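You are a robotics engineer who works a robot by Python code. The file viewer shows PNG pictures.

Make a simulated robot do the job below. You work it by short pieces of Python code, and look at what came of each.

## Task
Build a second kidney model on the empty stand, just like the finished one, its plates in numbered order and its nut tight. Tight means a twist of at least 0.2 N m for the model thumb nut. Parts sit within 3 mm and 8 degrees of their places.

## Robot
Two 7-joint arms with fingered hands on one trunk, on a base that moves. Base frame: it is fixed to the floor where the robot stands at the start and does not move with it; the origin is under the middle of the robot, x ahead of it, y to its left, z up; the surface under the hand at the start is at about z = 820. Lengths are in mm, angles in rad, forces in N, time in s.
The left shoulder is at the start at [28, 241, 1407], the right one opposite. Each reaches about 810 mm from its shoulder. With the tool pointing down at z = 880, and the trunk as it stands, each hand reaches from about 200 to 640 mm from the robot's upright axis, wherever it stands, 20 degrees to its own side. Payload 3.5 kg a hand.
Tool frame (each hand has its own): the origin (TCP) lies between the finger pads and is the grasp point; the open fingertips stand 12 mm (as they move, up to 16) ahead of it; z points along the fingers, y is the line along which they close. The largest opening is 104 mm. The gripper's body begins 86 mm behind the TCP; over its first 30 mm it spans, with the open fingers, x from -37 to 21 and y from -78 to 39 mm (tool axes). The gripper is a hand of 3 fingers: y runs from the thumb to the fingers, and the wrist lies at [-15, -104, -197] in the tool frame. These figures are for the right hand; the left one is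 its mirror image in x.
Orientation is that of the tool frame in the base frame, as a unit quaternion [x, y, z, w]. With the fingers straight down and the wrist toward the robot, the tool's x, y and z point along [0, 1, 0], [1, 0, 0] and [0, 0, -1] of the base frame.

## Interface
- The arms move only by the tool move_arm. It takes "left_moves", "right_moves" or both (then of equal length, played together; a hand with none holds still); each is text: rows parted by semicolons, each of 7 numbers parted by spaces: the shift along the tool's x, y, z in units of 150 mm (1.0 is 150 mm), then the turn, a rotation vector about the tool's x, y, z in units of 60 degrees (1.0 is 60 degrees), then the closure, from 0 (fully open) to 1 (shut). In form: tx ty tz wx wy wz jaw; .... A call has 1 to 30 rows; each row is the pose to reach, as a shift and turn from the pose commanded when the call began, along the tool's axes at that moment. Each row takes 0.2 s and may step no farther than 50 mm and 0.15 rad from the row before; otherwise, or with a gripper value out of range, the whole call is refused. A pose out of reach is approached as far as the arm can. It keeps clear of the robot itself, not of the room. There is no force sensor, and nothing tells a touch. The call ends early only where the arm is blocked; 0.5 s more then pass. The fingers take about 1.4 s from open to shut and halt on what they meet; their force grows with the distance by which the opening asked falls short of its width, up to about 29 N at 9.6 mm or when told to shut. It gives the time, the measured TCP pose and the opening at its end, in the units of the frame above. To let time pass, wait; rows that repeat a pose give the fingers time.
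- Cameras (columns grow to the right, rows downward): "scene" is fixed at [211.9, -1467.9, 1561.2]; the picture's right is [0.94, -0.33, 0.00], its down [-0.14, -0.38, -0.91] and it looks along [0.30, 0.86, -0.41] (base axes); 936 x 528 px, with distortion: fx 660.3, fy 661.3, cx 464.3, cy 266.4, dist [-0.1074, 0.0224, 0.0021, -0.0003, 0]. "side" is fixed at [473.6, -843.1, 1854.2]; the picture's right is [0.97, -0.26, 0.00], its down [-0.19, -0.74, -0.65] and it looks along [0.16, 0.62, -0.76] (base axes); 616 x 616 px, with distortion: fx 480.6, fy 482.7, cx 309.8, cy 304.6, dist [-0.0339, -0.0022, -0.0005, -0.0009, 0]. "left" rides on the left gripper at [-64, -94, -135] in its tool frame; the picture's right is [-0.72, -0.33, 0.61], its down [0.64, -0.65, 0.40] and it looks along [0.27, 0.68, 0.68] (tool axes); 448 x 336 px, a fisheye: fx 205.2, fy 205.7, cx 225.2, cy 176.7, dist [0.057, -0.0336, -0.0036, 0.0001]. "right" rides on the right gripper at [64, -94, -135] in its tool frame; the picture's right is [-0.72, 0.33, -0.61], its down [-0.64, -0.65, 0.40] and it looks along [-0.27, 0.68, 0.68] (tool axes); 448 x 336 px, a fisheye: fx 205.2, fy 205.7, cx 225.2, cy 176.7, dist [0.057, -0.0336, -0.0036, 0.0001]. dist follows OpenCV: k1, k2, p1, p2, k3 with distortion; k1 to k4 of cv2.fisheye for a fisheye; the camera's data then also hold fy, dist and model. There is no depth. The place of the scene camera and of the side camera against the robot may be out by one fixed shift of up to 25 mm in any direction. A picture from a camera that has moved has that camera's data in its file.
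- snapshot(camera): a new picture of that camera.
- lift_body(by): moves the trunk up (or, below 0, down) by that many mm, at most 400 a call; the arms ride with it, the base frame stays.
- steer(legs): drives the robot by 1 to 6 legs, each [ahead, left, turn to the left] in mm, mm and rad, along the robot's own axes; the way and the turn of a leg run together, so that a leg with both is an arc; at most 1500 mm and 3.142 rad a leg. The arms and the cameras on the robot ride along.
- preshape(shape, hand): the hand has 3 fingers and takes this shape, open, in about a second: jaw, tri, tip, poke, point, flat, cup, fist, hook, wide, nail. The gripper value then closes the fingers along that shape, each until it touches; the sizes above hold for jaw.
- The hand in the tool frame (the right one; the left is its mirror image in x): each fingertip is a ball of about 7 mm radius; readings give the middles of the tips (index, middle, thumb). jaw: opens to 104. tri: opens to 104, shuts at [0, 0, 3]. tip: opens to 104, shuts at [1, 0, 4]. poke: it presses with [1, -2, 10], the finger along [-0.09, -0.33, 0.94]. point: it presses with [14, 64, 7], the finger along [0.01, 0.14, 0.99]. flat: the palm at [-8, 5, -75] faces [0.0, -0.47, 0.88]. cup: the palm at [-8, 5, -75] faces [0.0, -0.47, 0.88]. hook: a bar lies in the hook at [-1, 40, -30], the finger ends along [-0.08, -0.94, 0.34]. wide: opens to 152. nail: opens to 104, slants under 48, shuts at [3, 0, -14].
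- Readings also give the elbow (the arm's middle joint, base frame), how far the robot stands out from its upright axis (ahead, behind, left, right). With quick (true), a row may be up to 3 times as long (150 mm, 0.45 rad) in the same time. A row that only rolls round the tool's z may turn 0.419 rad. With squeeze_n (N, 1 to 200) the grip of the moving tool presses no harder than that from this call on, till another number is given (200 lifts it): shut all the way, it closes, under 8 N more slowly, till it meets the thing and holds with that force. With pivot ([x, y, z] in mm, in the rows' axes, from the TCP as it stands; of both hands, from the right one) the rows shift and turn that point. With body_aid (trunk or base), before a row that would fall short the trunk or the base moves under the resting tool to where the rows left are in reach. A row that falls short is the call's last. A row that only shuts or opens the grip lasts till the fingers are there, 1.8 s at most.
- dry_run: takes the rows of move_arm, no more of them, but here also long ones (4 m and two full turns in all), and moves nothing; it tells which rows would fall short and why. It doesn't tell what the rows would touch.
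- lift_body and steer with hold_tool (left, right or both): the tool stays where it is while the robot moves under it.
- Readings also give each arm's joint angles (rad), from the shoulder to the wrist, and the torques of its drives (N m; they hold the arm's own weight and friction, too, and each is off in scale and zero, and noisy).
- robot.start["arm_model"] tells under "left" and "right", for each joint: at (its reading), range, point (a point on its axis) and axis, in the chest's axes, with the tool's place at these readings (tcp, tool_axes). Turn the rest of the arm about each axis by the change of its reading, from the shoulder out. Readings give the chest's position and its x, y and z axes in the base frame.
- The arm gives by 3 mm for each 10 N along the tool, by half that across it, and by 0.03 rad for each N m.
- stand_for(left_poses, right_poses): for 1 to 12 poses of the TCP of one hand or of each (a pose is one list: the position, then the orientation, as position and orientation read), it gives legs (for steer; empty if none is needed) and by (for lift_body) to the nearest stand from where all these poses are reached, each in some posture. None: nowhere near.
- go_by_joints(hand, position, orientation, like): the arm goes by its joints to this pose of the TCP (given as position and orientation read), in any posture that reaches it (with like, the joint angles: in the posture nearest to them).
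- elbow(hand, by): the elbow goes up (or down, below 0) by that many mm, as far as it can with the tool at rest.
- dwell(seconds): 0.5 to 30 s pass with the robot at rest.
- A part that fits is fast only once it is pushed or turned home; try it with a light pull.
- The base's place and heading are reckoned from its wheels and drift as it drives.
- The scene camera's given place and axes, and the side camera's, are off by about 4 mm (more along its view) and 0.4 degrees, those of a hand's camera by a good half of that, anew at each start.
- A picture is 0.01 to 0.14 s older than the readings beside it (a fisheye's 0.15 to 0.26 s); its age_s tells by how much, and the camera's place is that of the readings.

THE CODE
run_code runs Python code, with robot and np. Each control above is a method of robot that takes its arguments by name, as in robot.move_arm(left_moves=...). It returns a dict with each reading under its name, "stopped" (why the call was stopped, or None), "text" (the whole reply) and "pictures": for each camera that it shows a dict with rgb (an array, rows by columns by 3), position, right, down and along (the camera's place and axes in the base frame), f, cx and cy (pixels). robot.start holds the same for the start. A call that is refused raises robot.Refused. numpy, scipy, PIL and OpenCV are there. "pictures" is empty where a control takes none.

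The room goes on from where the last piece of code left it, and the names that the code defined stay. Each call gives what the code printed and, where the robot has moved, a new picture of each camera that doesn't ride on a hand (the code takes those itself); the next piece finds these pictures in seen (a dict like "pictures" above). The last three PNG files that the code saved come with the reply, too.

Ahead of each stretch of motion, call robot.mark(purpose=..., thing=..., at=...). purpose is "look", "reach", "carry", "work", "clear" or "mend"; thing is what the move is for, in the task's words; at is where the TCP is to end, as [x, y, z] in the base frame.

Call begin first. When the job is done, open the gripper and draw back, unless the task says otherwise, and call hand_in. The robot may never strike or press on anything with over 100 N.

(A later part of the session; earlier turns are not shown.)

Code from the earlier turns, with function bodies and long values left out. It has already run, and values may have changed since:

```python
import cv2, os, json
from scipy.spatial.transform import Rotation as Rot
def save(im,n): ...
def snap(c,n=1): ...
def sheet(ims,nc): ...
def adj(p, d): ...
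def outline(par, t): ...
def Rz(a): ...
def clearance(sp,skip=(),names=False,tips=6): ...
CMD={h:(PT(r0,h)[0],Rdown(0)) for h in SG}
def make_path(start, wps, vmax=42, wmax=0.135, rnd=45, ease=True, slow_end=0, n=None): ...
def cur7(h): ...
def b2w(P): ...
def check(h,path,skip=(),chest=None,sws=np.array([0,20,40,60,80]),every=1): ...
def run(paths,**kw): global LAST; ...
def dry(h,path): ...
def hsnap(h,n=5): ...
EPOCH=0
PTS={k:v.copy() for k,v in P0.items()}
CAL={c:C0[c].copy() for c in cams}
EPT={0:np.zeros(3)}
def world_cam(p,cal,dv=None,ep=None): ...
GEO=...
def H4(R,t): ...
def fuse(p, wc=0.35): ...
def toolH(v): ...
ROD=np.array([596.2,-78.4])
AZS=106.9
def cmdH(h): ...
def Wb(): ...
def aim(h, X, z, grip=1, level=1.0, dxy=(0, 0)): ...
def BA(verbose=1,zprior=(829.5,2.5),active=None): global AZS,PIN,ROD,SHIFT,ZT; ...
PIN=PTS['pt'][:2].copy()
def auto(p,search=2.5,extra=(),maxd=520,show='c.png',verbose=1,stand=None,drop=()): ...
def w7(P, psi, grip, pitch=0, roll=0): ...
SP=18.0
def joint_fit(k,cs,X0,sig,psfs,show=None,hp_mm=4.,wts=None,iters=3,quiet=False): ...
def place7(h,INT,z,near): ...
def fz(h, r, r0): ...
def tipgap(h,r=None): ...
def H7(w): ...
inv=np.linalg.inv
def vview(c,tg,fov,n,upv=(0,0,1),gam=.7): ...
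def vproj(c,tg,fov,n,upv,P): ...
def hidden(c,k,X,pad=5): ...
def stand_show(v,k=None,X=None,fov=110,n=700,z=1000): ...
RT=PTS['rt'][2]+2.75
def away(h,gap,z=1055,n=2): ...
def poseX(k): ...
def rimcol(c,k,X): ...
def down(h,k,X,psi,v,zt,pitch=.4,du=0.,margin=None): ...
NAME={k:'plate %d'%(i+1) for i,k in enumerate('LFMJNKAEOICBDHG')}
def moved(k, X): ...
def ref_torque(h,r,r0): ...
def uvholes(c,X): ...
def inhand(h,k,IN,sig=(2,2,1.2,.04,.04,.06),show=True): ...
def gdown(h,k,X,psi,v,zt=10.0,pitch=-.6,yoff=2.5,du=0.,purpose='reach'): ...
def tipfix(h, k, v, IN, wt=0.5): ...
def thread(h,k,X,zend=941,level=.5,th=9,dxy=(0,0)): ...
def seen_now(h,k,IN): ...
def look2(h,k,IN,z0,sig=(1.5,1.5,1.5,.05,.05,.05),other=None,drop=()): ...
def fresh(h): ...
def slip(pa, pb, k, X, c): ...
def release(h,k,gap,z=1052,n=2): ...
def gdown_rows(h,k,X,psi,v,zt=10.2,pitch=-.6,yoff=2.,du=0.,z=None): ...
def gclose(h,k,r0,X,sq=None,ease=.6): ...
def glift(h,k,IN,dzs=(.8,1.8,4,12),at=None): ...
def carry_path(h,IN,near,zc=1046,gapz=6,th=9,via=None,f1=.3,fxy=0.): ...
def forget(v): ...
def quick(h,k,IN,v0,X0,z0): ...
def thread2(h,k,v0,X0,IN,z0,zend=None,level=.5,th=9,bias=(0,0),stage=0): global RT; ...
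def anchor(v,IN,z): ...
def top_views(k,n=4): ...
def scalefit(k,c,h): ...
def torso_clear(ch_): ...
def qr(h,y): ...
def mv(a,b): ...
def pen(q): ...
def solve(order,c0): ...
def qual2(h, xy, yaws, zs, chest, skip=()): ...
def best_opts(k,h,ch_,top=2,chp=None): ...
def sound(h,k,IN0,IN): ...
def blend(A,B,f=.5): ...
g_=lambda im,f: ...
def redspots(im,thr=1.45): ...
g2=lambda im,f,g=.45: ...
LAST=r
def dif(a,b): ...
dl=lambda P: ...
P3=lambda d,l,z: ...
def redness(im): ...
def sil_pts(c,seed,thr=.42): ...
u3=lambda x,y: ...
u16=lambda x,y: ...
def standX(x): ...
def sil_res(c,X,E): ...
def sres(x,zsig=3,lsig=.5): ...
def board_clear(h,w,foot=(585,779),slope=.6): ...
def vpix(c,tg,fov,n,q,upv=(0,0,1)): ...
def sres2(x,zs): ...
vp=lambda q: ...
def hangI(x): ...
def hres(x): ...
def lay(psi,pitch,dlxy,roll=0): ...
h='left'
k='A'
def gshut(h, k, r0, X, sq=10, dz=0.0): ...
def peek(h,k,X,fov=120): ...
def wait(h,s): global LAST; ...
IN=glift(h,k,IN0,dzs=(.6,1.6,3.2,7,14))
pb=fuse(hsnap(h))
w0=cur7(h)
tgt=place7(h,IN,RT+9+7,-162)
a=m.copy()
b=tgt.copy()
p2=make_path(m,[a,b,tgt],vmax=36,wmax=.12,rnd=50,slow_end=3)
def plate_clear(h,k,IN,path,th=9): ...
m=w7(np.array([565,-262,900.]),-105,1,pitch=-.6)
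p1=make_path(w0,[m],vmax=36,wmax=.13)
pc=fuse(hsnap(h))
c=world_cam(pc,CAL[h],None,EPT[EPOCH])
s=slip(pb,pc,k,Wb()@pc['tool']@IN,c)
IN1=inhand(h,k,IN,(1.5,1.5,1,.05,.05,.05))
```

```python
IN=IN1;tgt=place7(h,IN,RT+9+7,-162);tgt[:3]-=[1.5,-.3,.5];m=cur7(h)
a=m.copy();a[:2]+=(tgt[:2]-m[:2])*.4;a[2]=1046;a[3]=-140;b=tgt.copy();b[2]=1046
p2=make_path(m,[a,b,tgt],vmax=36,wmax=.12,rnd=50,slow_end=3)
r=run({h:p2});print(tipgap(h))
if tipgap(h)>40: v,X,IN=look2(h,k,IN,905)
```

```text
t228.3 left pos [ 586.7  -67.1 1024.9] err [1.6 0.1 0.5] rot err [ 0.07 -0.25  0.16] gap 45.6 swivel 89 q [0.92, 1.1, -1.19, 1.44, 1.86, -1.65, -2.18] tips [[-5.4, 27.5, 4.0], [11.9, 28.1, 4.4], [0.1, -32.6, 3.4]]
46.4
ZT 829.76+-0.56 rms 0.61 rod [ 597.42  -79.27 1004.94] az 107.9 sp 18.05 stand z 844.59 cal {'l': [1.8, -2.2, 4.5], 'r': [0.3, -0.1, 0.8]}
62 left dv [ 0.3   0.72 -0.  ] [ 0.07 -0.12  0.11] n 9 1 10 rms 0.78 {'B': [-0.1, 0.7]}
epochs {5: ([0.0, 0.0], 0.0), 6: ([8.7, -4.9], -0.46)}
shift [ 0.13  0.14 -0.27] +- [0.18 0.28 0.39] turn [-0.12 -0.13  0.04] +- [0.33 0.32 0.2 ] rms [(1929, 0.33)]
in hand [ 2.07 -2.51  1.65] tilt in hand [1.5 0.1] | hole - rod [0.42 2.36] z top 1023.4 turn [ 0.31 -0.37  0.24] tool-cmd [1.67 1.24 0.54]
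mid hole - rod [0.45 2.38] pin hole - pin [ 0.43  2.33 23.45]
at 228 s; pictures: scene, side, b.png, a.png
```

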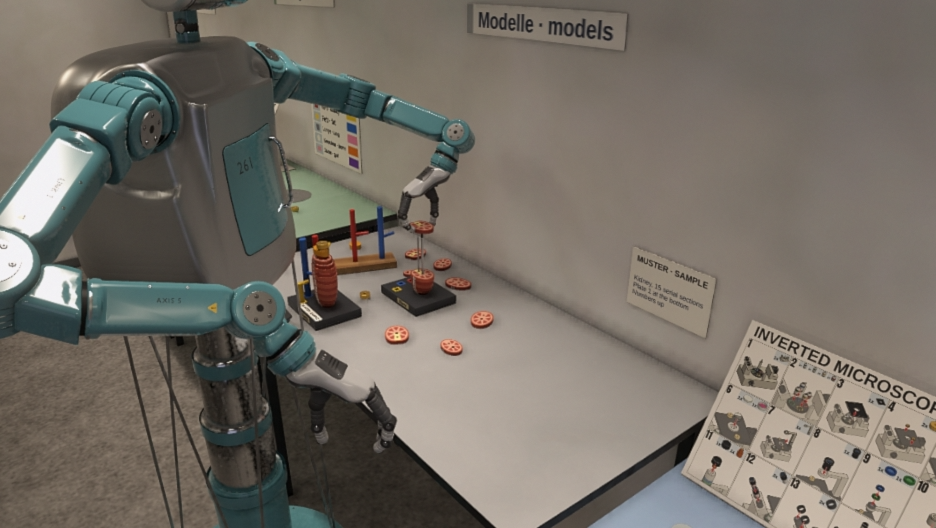

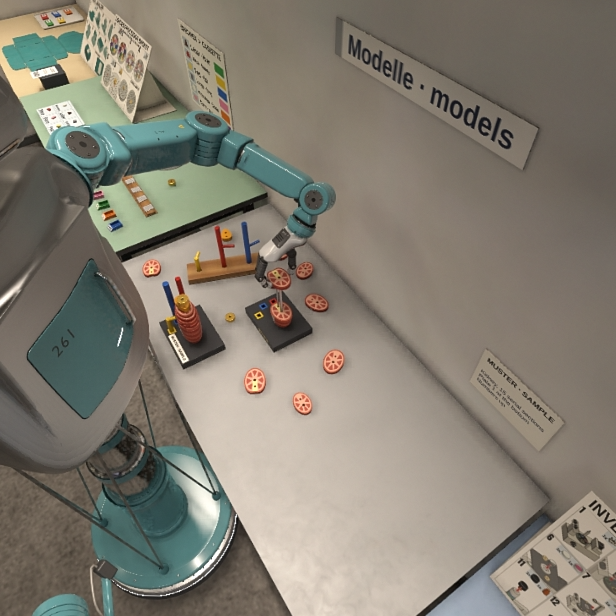

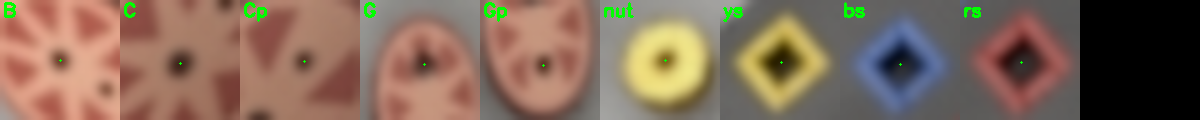

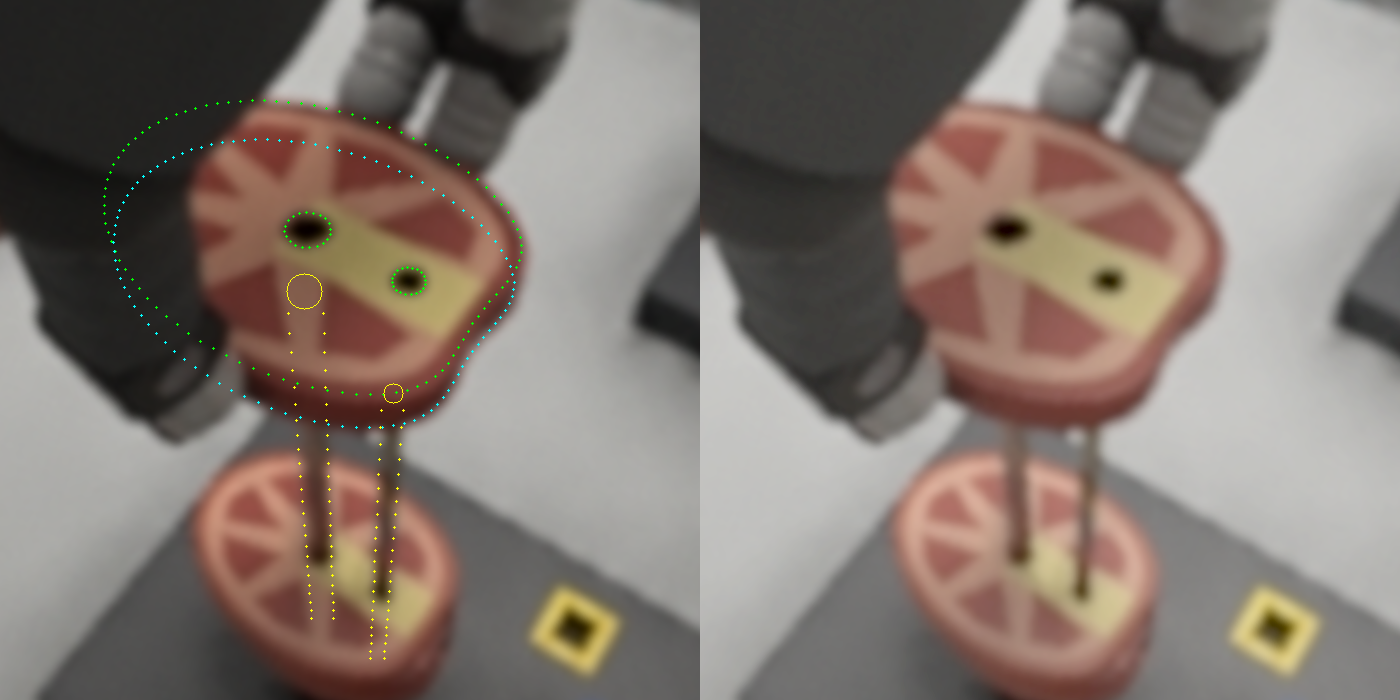

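```python
X,IN=anchor(v,IN,1.6);ok=thread2(h,k,v,X,IN,905);print(ok)
```

```text
anchored [ 2.04 -2.54  1.6 ] hole - rod [0.45 2.4 ]
t229.5 left pos [ 585.7  -70.1 1014.8] err [ 1.  -0.6  2.1] rot err [ 0.06 -0.46 -0.01] gap 45.9 swivel 89 q [0.91, 1.08, -1.19, 1.42, 1.84, -1.64, -2.19] tips [[-5.8, 29.1, 2.6], [11.9, 28.1, 4.4], [0.1, -32.6, 3.4]]
force [-1.2 -0.6  6.2]
slip (array([-0.98, -0.38]), np.float64(0.95)) hole - rod [-0.41 -1.39] pin hole - pin [-0.4  -1.45 13.42] tool-cmd [ 1.2 -0.2  2.2]
t230.7 left pos [586.3 -68.2 994.4] err [1.3 0.3 0.4] rot err [-0.11 -0.25  0.03] gap 45.2 swivel 90 q [0.88, 1.05, -1.2, 1.37, 1.83, -1.61, -2.23] tips [[-5.8, 29.1, 2.6], [11.9, 28.1, 4.4], [-1.1, -32.9, 3.4]]
force [1.1 2.4 1.4]
slip (array([-6.23, -2.77]), np.float64(0.55)) hole - rod [-0.01  0.08] pin hole - pin [ 0.08  0.04 -6.48] tool-cmd [1.2 0.2 1.1]
CAUGHT on the pin
False
at 231 s; pictures: scene, side, a.png
```

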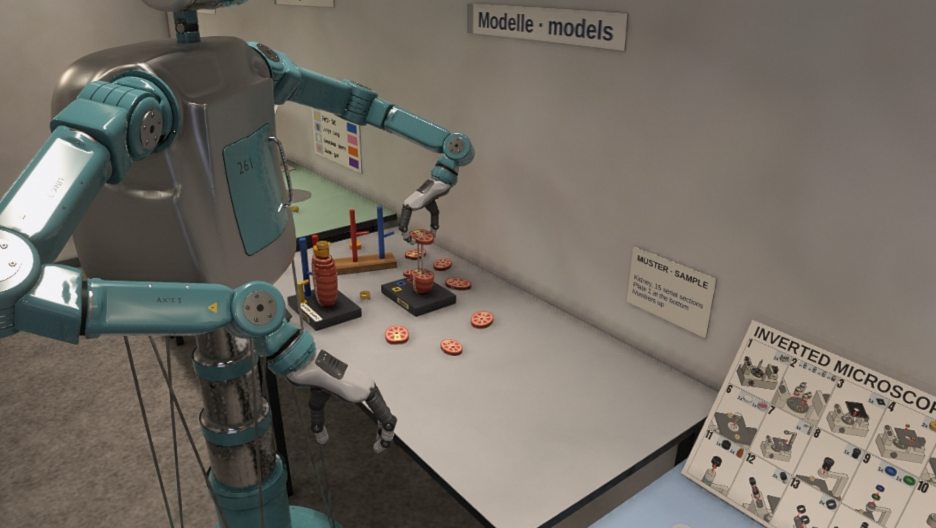

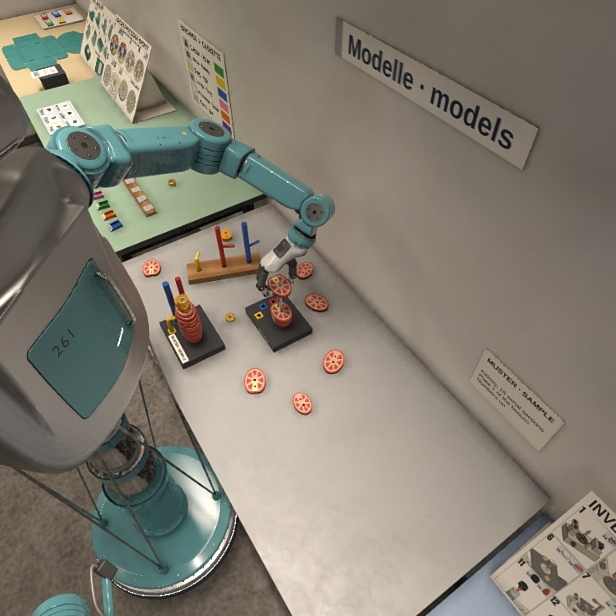

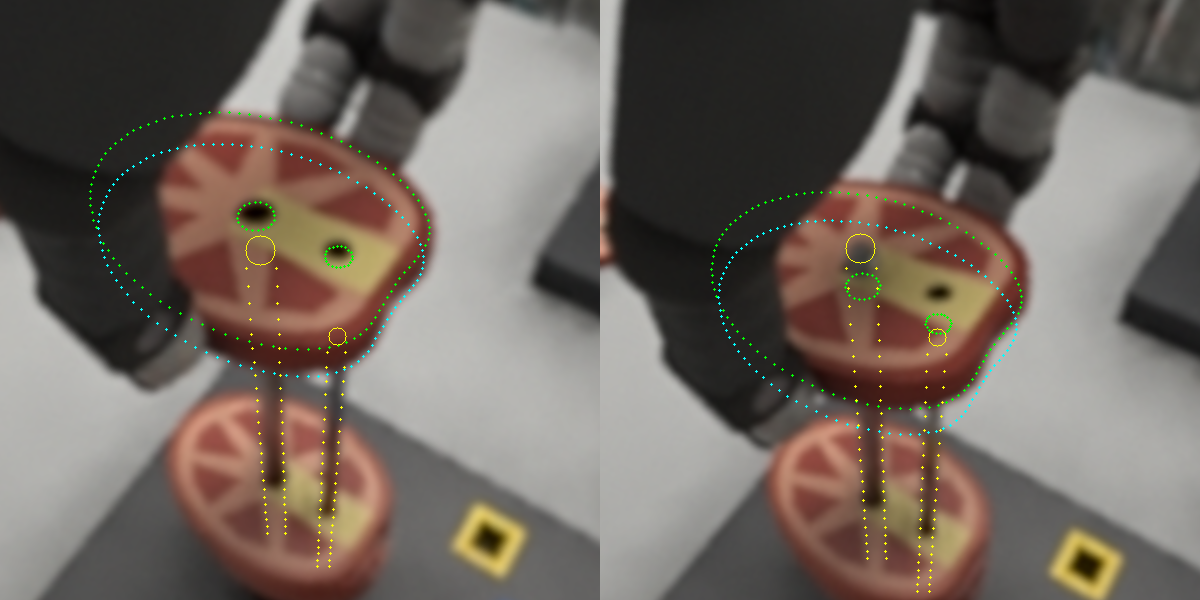

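```python
p=fuse(hsnap(h));c=world_cam(p,CAL[h],None,EPT[EPOCH])
v2=auto(p,extra=('ys','bs','rs'),drop=['Op','I','Ip','H','Hp'],stand=dict(z0=905,z1=965,tip=False),show='b.png',maxd=440);c=v2['c']
T=toolH(v2);best=[]
for dz in(5,8):
  for rx in(0,):
    X0=T@IN;X0[2,3]+=dz;Xn=joint_fit(k,[c],X0,[2,2,3,.2,.2,.1],[.9]);best.append(Xn)
    rv=Rot.from_matrix(Xn[:3,:3]@Rz(np.radians(AZS)).T).as_rotvec();print('top hole - rod',(Xn[:2,3]-ROD).round(2),'z',Xn[2,3].round(1),'turn',np.degrees(rv).round(1),'pin hole bottom - pin',((Xn@[SP,0,-9,1])[:3]-PTS['pt']-[0,0,2]).round(1),'in hand',(inv(T)@Xn)[:3,3].round(1))
cSn=adj(snap('scene',7),CAL['scene']);cDn=adj(snap('side',7),CAL['side'])
save(sheet([stand_show(v2,k,Xn,100,660,995),vview(c,np.r_[(ROD+PIN)/2,995],100,660),vview(cSn,np.r_[ROD,995],120,660)],3),'a.png')
t=np.c_[np.array(LAST[h+'_fingertips']),np.ones(3)]@(inv(Xn)@T).T;print(t.round(1))
```

```text
ZT 829.76+-0.55 rms 0.62 rod [ 597.4   -79.27 1004.94] az 108.0 sp 18.05 stand z 844.60 cal {'l': [1.8, -2.2, 4.5], 'r': [0.3, -0.0, 0.8]}
65 left dv [0.25 0.13 0.62] [ 0.01 -0.08  0.04] n 9 1 10 rms 0.65 {'B': [-0.2, 0.6]}
epochs {5: ([0.0, 0.0], 0.0), 6: ([8.8, -4.9], -0.45)}
shift [-0.53  0.54  1.06] +- [0.19 0.31 0.4 ] turn [-1.33 -6.77  1.22] +- [0.29 0.27 0.21] rms [(1779, 0.6)]
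top hole - rod [-0.37 -0.58] z 999.6 turn [6.8 0.8 1. ] pin hole bottom - pin [-0.8  0.2  1.8] in hand [ 2.8 -2.  -4.4]
shift [-0.49  0.5  -1.88] +- [0.19 0.31 0.4 ] turn [-1.36 -6.78  1.22] +- [0.29 0.27 0.2 ] rms [(1779, 0.6)]
top hole - rod [-0.34 -0.54] z 999.7 turn [6.8 0.7 1. ] pin hole bottom - pin [-0.7  0.2  1.8] in hand [ 2.7 -2.1 -4.5]
[[  9.6  30.7  -7.7   1. ]
 [ -8.2  30.9  -6.9   1. ]
 [  0.5 -30.8  -8.9   1. ]]
at 231 s; pictures: b.png, a.png
```

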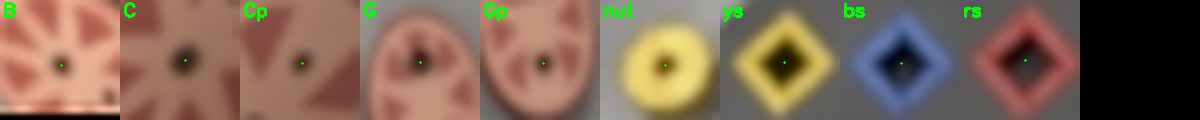

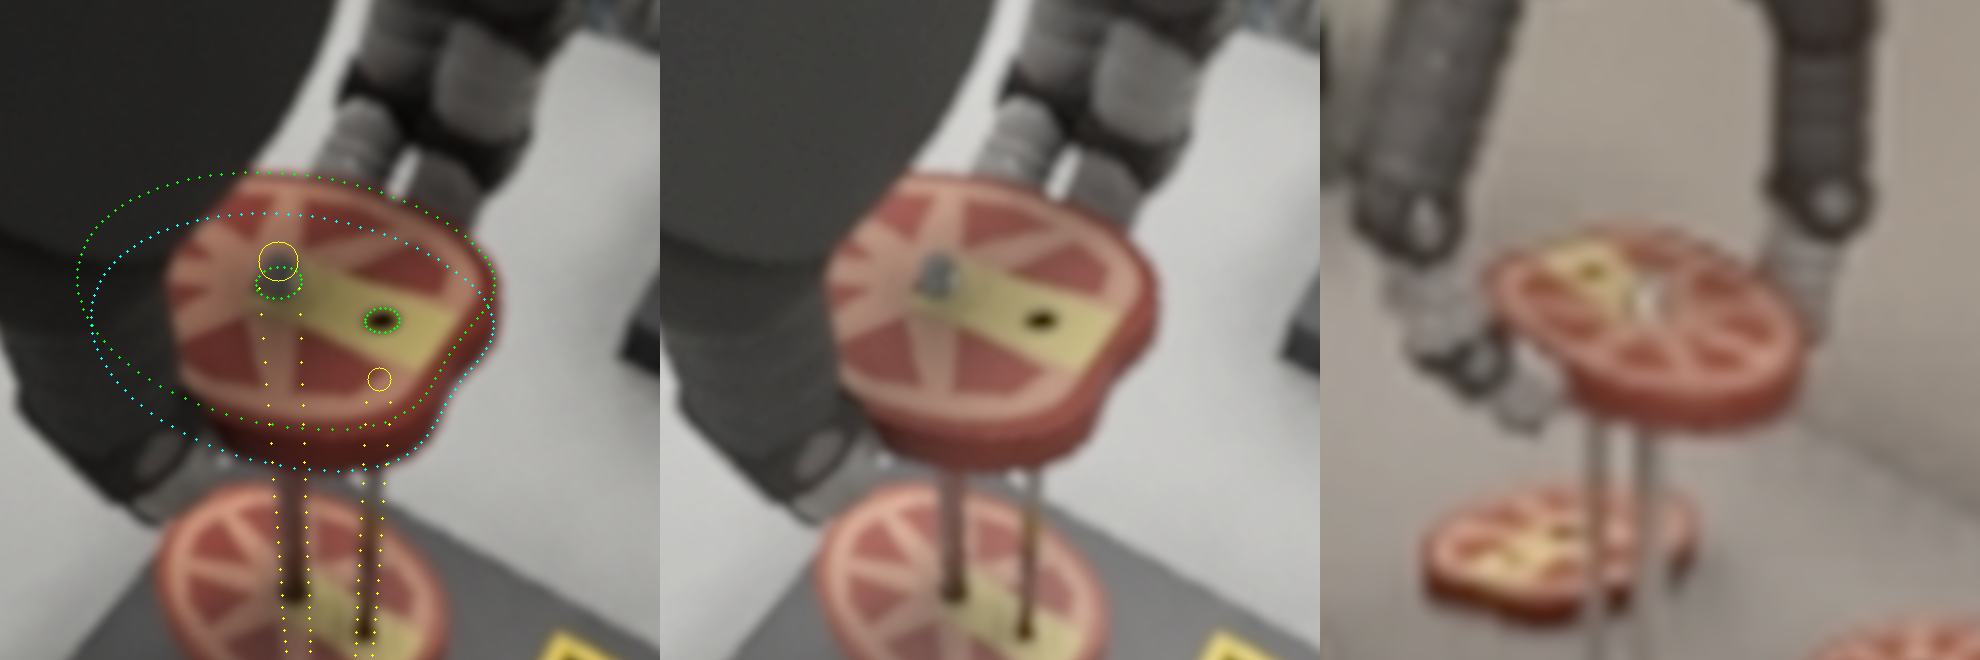

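```python
robot.mark(purpose='mend',thing=NAME[k],at=[float(ROD[0]),float(ROD[1]),941.])
r0=LAST;w0=cur7(h);w=aim(h,Xn,1002.6,level=.9);print(w0.round(1),w.round(1))
a=w0+(w-w0)*.3;a[2]=w0[2]+(w[2]-w0[2])*.6
r=run({h:np.array([a,w0+(w-w0)*.75,w])});print(fz(h,r,r0))
def refit(h,k,IN,z0,sig=(2,2,2,.1,.1,.08),drop=('Op','I','Ip','H','Hp'),z1=965,th=9):
    p=fuse(hsnap(h));c=world_cam(p,CAL[h],None,EPT[EPOCH]);X=Wb()@p['tool']@IN
    v=auto(p,extra=('ys','bs','rs'),drop=list(drop)+hidden(c,k,X),stand=dict(z0=z0,z1=z1,tip=False),show=None,maxd=440,verbose=0);T=toolH(v);X=joint_fit(k,[v['c']],T@IN,list(sig),[.9 if h=='left' else .6]);IN=inv(T)@X
    rv=Rot.from_matrix(X[:3,:3]@Rz(np.radians(AZS)).T).as_rotvec();t=np.c_[np.array(LAST[h+'_fingertips']),np.ones(3)]@inv(IN).T
    print('mid hole - rod',((X@[0,0,-th/2,1])[:2]-ROD).round(2),'z',X[2,3].round(1),'turn',np.degrees(rv).round(1),'pin hole bottom - pin',((X@[SP,0,-th,1])[:3]-PTS['pt']-[0,0,2]).round(1),'in hand',IN[:3,3].round(1),'tips z',t[:,2].round(1))
    cSn=adj(snap('scene',5),CAL['scene']);save(sheet([stand_show(v,k,X,100,660,995),vview(v['c'],np.r_[(ROD+PIN)/2,995],100,660),vview(cSn,np.r_[ROD,995],120,660)],3),'a.png')
    return v,X,IN
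forget(v2);v3,X3,IN3=refit(h,k,inv(T)@Xn,905)
```

```text
[ 585.   -68.5  994.  -164.7    1.5   -0.3    1. ] [ 585.4  -68.5  996.7 -165.6    7.5   -1.2    1. ]
t231.6 left pos [586.  -68.7 996.5] err [ 0.6 -0.2 -0.2] rot err [-0.03 -0.46 -0.09] gap 43.8 swivel 90 q [0.84, 1.09, -1.17, 1.37, 1.88, -1.58, -2.34] tips [[-5.7, 28.1, 5.2], [9.9, 28.5, 4.5], [-0.4, -32.4, 3.8]]
[-0.9 -0.8 -2.6]
shift [ 0.37  0.03 -0.13] +- [0.23 0.32 0.38] turn [-0.81  1.21  0.11] +- [0.29 0.28 0.21] rms [(1781, 0.6)]
mid hole - rod [-0.48  2.4 ] z 1000.6 turn [ 0.2 -1.   0.3] pin hole bottom - pin [-0.5  2.3  0.6] in hand [ 2.3 -2.  -4.4] tips z [-9.5 -6.9 -9.5]
at 232 s; pictures: scene, side, a.png
```

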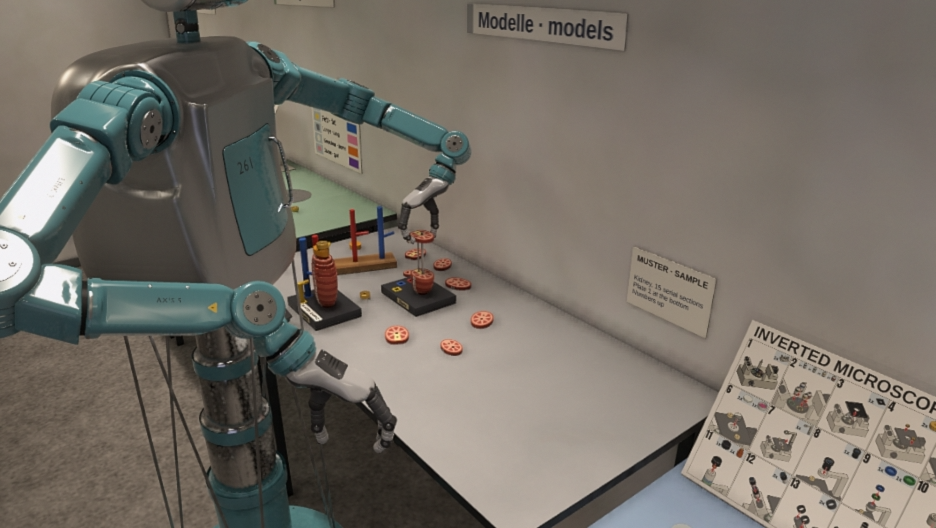

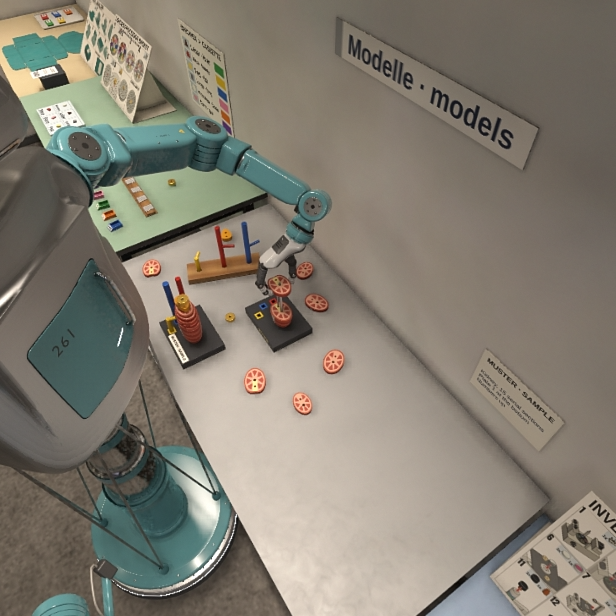

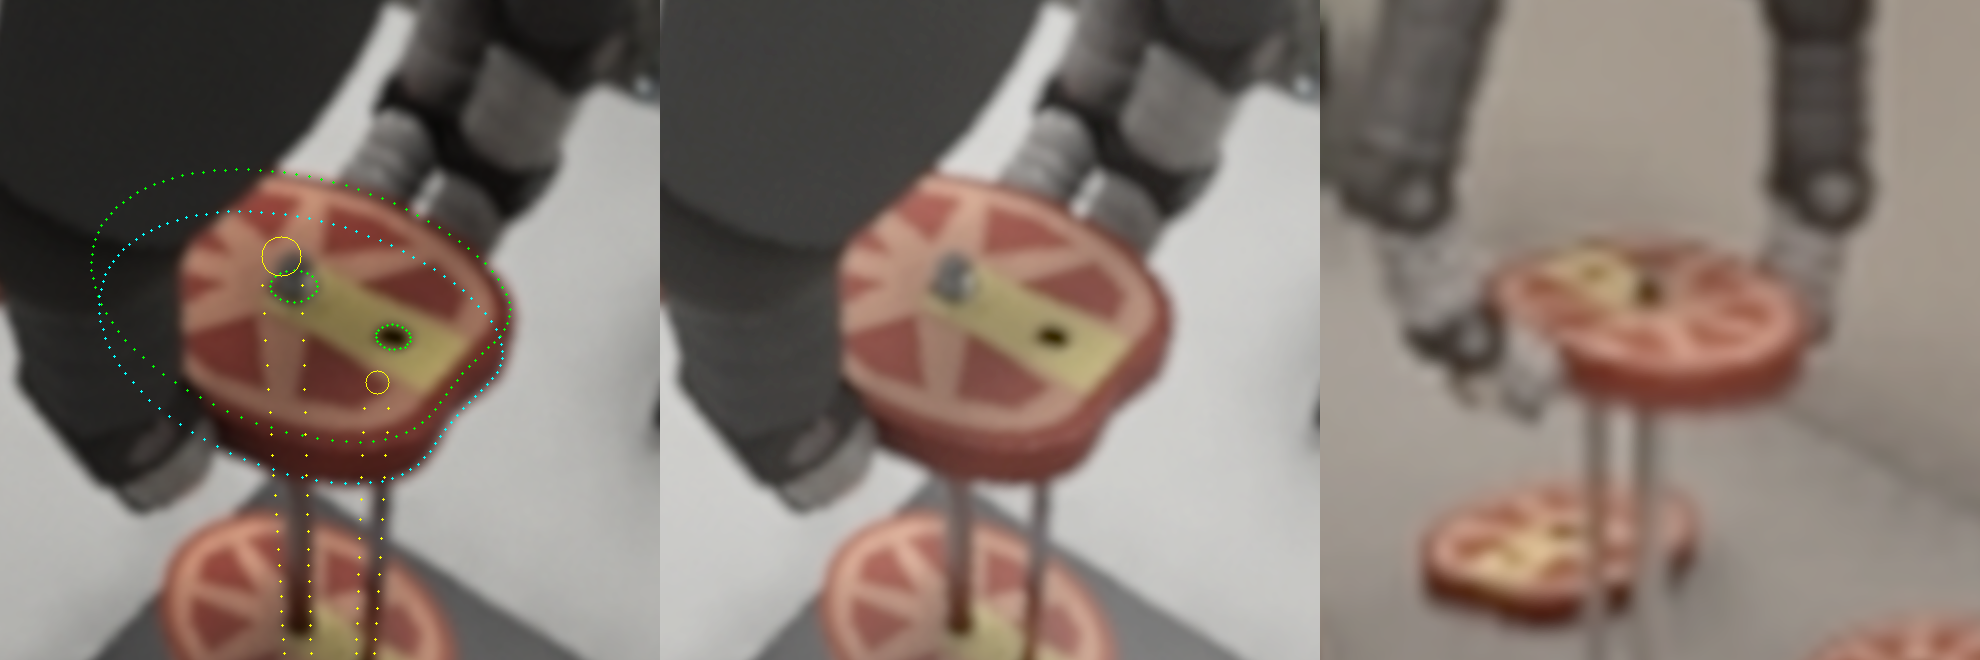

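```python
BA(1); print(v3['dv'].round(4),list(v3['obs']),[(e[0] if isinstance(e,tuple) else e) for e in v3['rods']][:3])
c=v3['c'];im=vview(c,np.r_[ROD,900],260,1000).copy()
for n_ in('ys','bs','rs','nut','C','Cp','G','B'):
    uv,_=vproj(c,np.r_[ROD,900],260,1000,(0,0,1),PTS[n_]);cv2.drawMarker(im,tuple(int(x) for x in uv[0]),(0,255,0),cv2.MARKER_CROSS,10,1)
for xy,zt_ in((ROD,PTS['rt'][2]),(PIN,PTS['pt'][2])):
    uv,_=vproj(c,np.r_[ROD,900],260,1000,(0,0,1),np.array([[*xy,z_] for z_ in np.arange(zt_,895,-6.)]))
    for q in uv: cv2.circle(im,tuple(int(x) for x in q),1,(255,255,0),-1)
save(im,'a.png');print(toolH(v3)[:3,3]-b2w(CMD[h][0]),np.degrees(Rot.from_matrix(toolH(v3)[:3,:3]@(Wb()@cmdH(h))[:3,:3].T).as_rotvec()))
```

```text
ZT 830.04+-0.55 rms 0.63 rod [ 597.4   -79.32 1005.14] az 107.9 sp 18.05 stand z 844.82 cal {'l': [1.8, -2.3, 4.4], 'r': [0.4, -0.1, 0.7]}
66 left dv [ 0.06  1.41 -0.64] [0.37 0.08 0.26] n 9 0 8 rms 1.16 {'B': [1.1, 0.3], 'G': [0.4, -0.7]}
epochs {5: ([0.0, 0.0], 0.0), 6: ([8.7, -5.3], -0.36)}
[ 0.06   1.41  -0.642  0.006  0.001  0.004] ['B', 'C', 'Cp', 'G', 'Gp', 'nut', 'ys', 'bs', 'rs'] []
[ 0.745  1.673 -0.758] [ 0.353 -0.156  0.181]
at 232 s; pictures: a.png
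```

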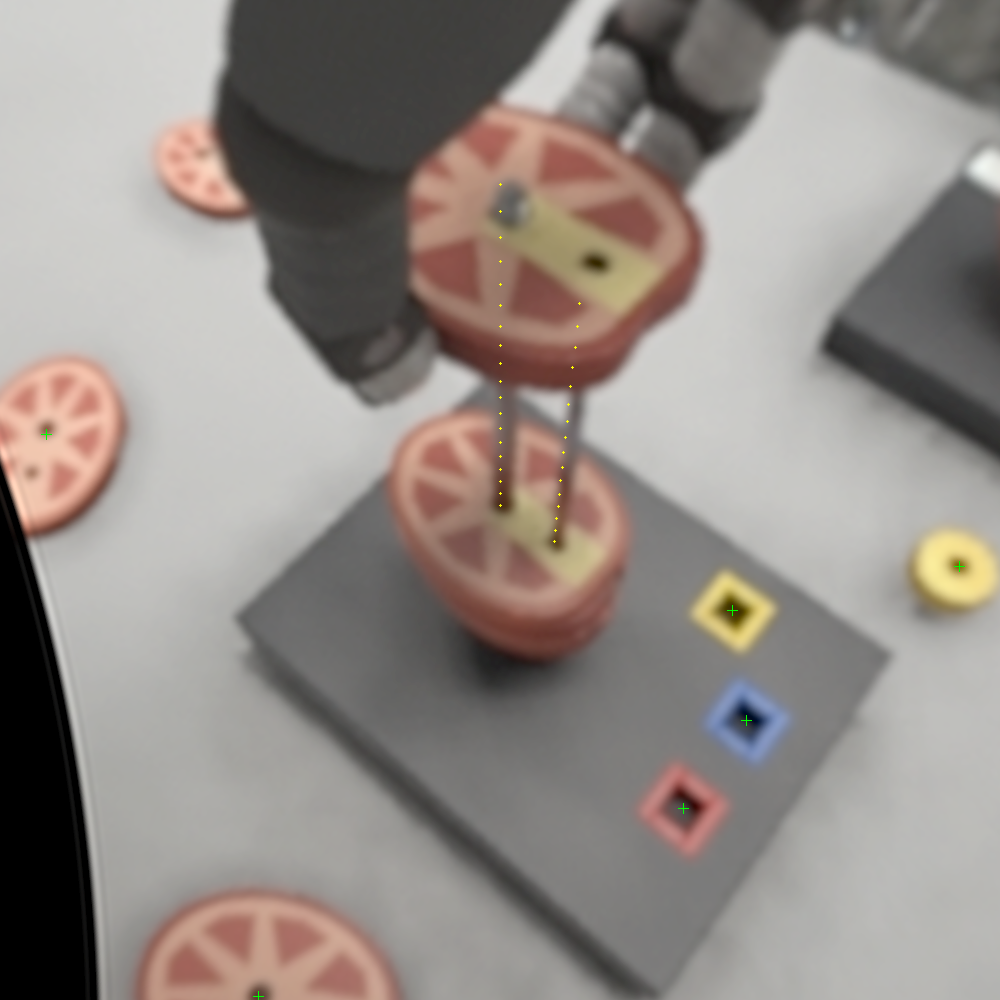

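```python
forget(v3);BA(0)
pa=v3['p'];r0=LAST;w=cur7(h);r=run({h:np.array([w-np.r_[0,0,d,0,0,0,0] for d in(1.,2.,3.,4.)])});print(fz(h,r,r0))
pb=fuse(hsnap(h));c=world_cam(pb,CAL[h],None,EPT[EPOCH]);Xq=Wb()@pb['tool']@IN3;print('slip',slip(pa,pb,k,Xq,c))
cSn=adj(snap('scene',5),CAL['scene']);save(sheet([stand_show(dict(c=c),k,Xq,100,660,995),vview(c,np.r_[(ROD+PIN)/2,995],100,660),vview(cSn,np.r_[ROD,995],120,660)],3),'a.png')
```

```text
t232.7 left pos [586.6 -68.8 993.2] err [ 1.2 -0.3  0.5] rot err [-0.03 -0.46 -0.09] gap 43.8 swivel 90 q [0.84, 1.08, -1.17, 1.36, 1.88, -1.57, -2.35] tips [[-5.7, 28.1, 5.2], [9.9, 28.5, 4.5], [-0.4, -32.4, 3.8]]
[0.7 1.  2.4]
slip (array([-0.18,  0.08]), np.float64(0.98))
at 233 s; pictures: scene, side, a.png
```

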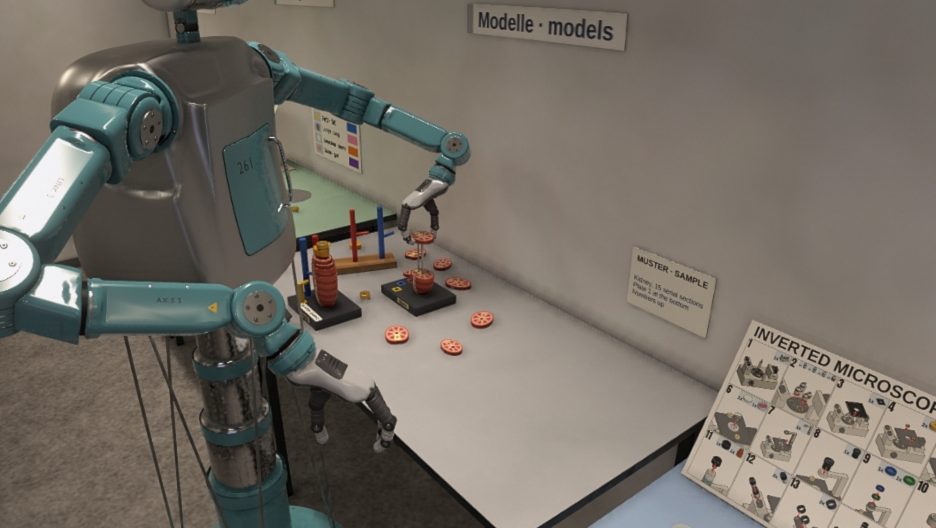

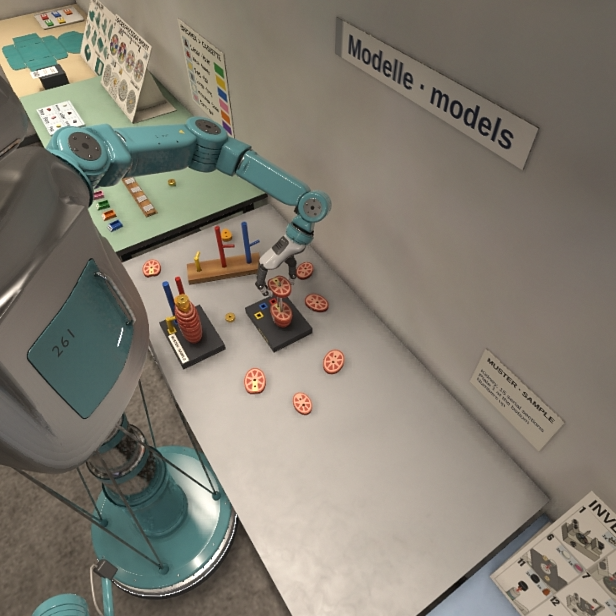

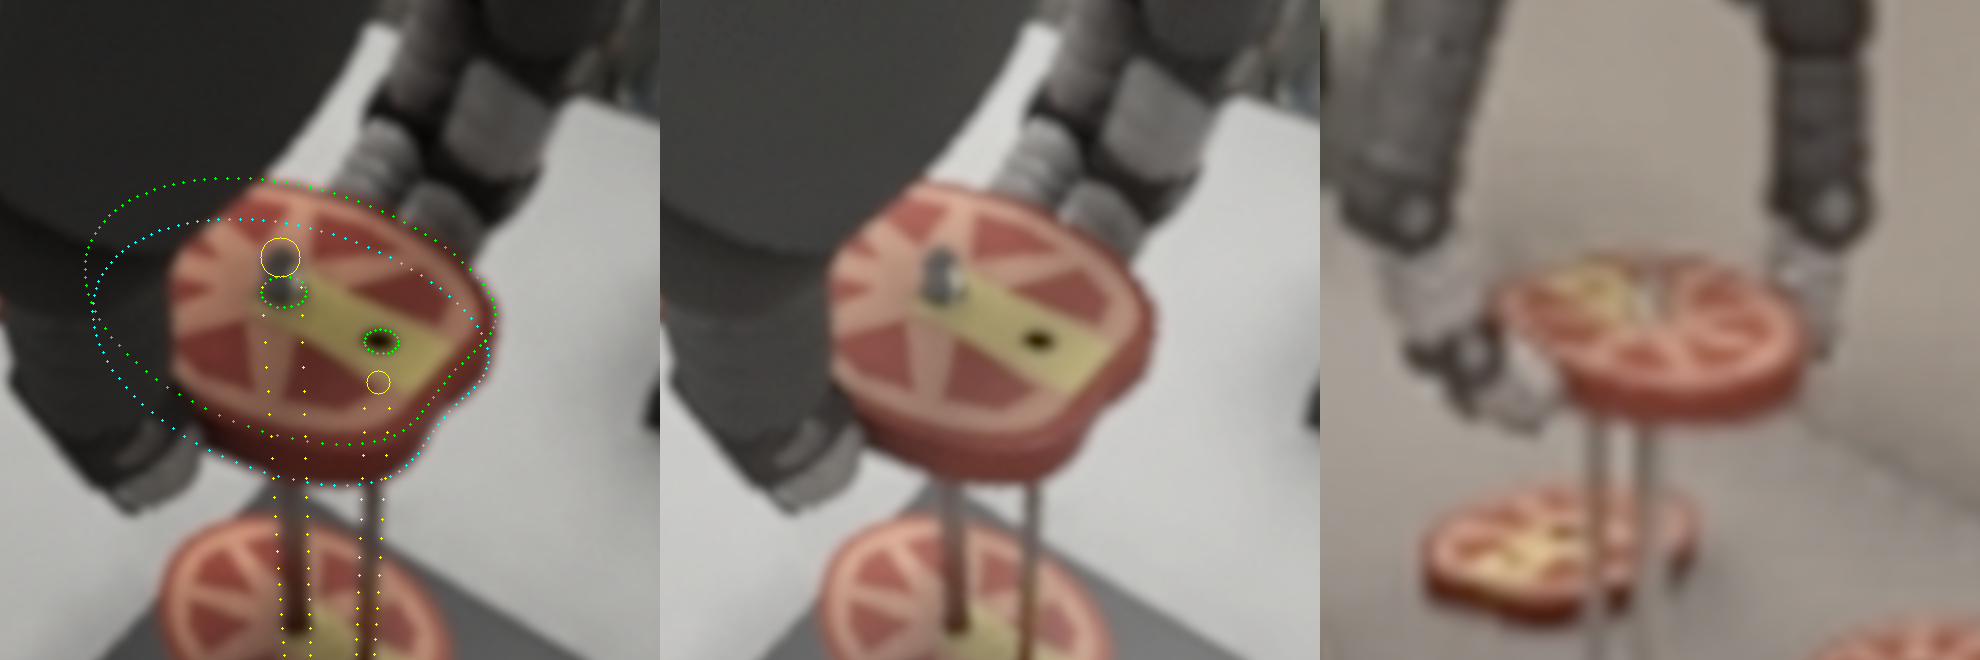

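```python
w=cur7(h);r=run({h:np.array([w-np.r_[0,0,d,0,0,0,0] for d in(2,5,8,10.5)])});print(fz(h,r,r0))
pc=fuse(hsnap(h));c=world_cam(pc,CAL[h],None,EPT[EPOCH]);Xq=Wb()@pc['tool']@IN3;s=slip(pb,pc,k,Xq,c);print('slip',s);ims=[vview(c,np.r_[(ROD+PIN)/2,990],100,660)]
if np.abs(s[0]).max()<.8:
    w=cur7(h);d=w[2]-937;f=(1-np.cos(np.pi*(np.arange(1,6)/5)))/2;r=run({h:np.array([w-np.r_[0,0,d*x,0,0,0,0] for x in f])});print(fz(h,r,r0))
    pd_=fuse(hsnap(h));c=world_cam(pd_,CAL[h],None,EPT[EPOCH]);print('slip',slip(pb,pd_,k,Wb()@pd_['tool']@IN3,c));ims.append(vview(c,np.r_[(ROD+PIN)/2,950],130,660))
save(sheet(ims,2),'a.png')
```

```text
t233.8 left pos [587.8 -68.4 983.9] err [2.4 0.1 1.7] rot err [-0.03 -0.46 -0.09] gap 43.9 swivel 91 q [0.83, 1.06, -1.17, 1.34, 1.87, -1.56, -2.37] tips [[-5.7, 28.1, 5.2], [9.9, 28.5, 4.5], [-0.4, -32.4, 3.8]]
[-0.2 -0.9  1.9]
slip (array([-0.09,  0.03]), np.float64(0.96))
t235.1 left pos [587.1 -68.3 936.7] err [ 1.7  0.2 -0.3] rot err [ 0.04 -0.37 -0.09] gap 43.9 swivel 91 q [0.78, 0.97, -1.18, 1.19, 1.84, -1.52, -2.46] tips [[-5.7, 28.1, 5.2], [9.9, 28.5, 4.5], [-0.4, -32.4, 3.8]]
[ 1.2 -1.8  1.5]
slip (array([-0.25,  0.08]), np.float64(0.88))
at 235 s; pictures: scene, side, a.png
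```

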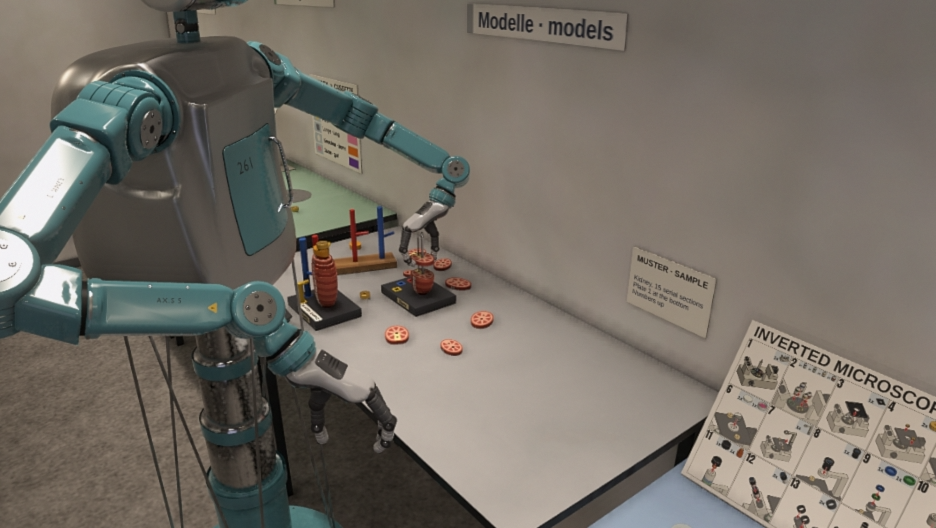

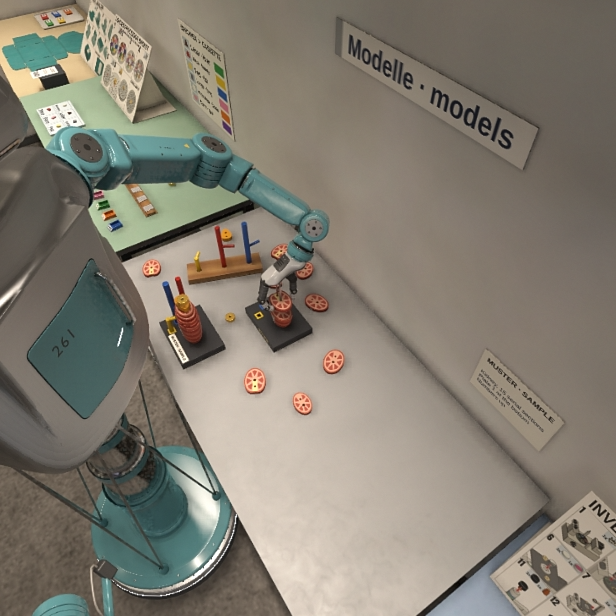

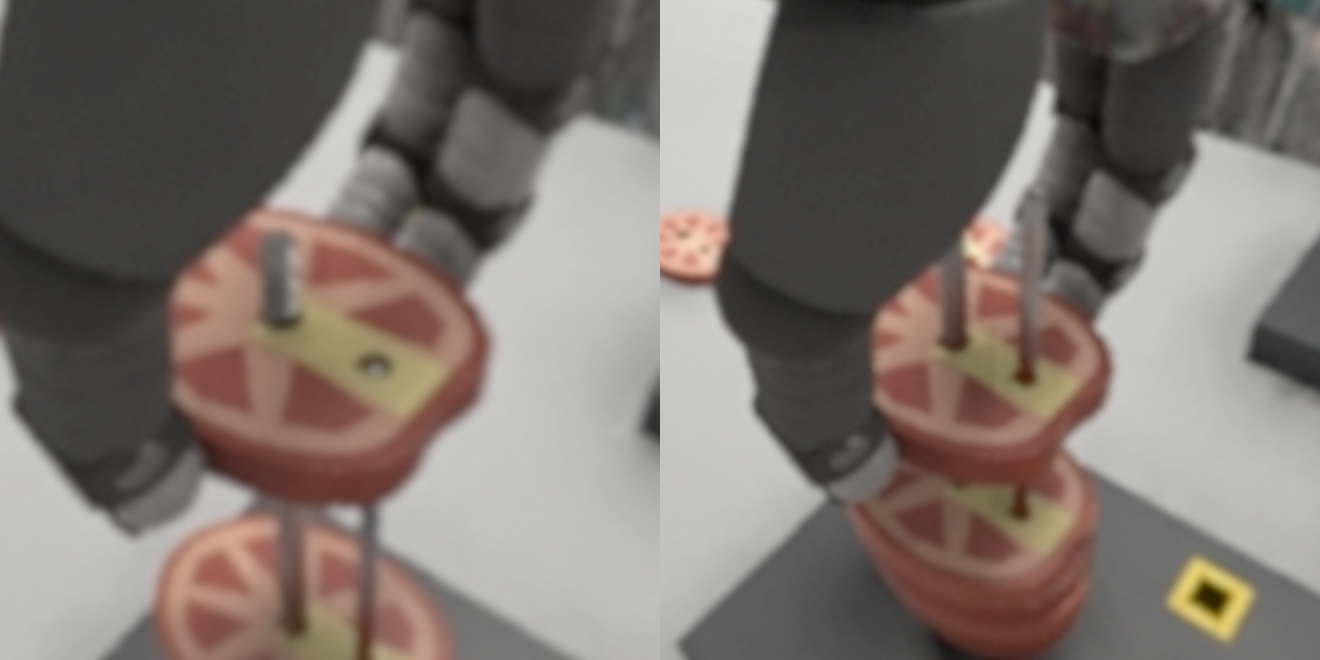

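```python
op,up_=away(h,67,1050,2);up_[4:6]=0;robot.mark(purpose='clear',thing=NAME[k],at=[float(x) for x in up_[:3]])
a=up_.copy();a[2]=1000;a[4:6]=cur7(h)[4:6]*.6
r=run({h:np.vstack([op,make_path(op[-1],[a,up_])])})
p=fuse(hsnap(h));c=world_cam(p,CAL[h],None,EPT[EPOCH]);Xs=H4(Rz(np.radians(AZS)),[*ROD,844.5+63])
save(sheet([stand_show(dict(c=c),k,Xs,150,900,950),vview(c,np.r_[(ROD+PIN)/2,950],150,900)],2),'a.png')
```

```text
t237.7 left pos [ 586.6  -69.8 1050.7] err [ 1.2 -1.3  0.7] rot err [ 0.08 -0.64 -0.14] gap 68.1 swivel 87 q [0.98, 1.11, -1.19, 1.49, 1.86, -1.71, -2.12] tips [[-5.6, 40.2, 5.6], [11.4, 39.6, 3.8], [0.0, -42.0, 2.9]]
at 238 s; pictures: scene, side, a.png
```

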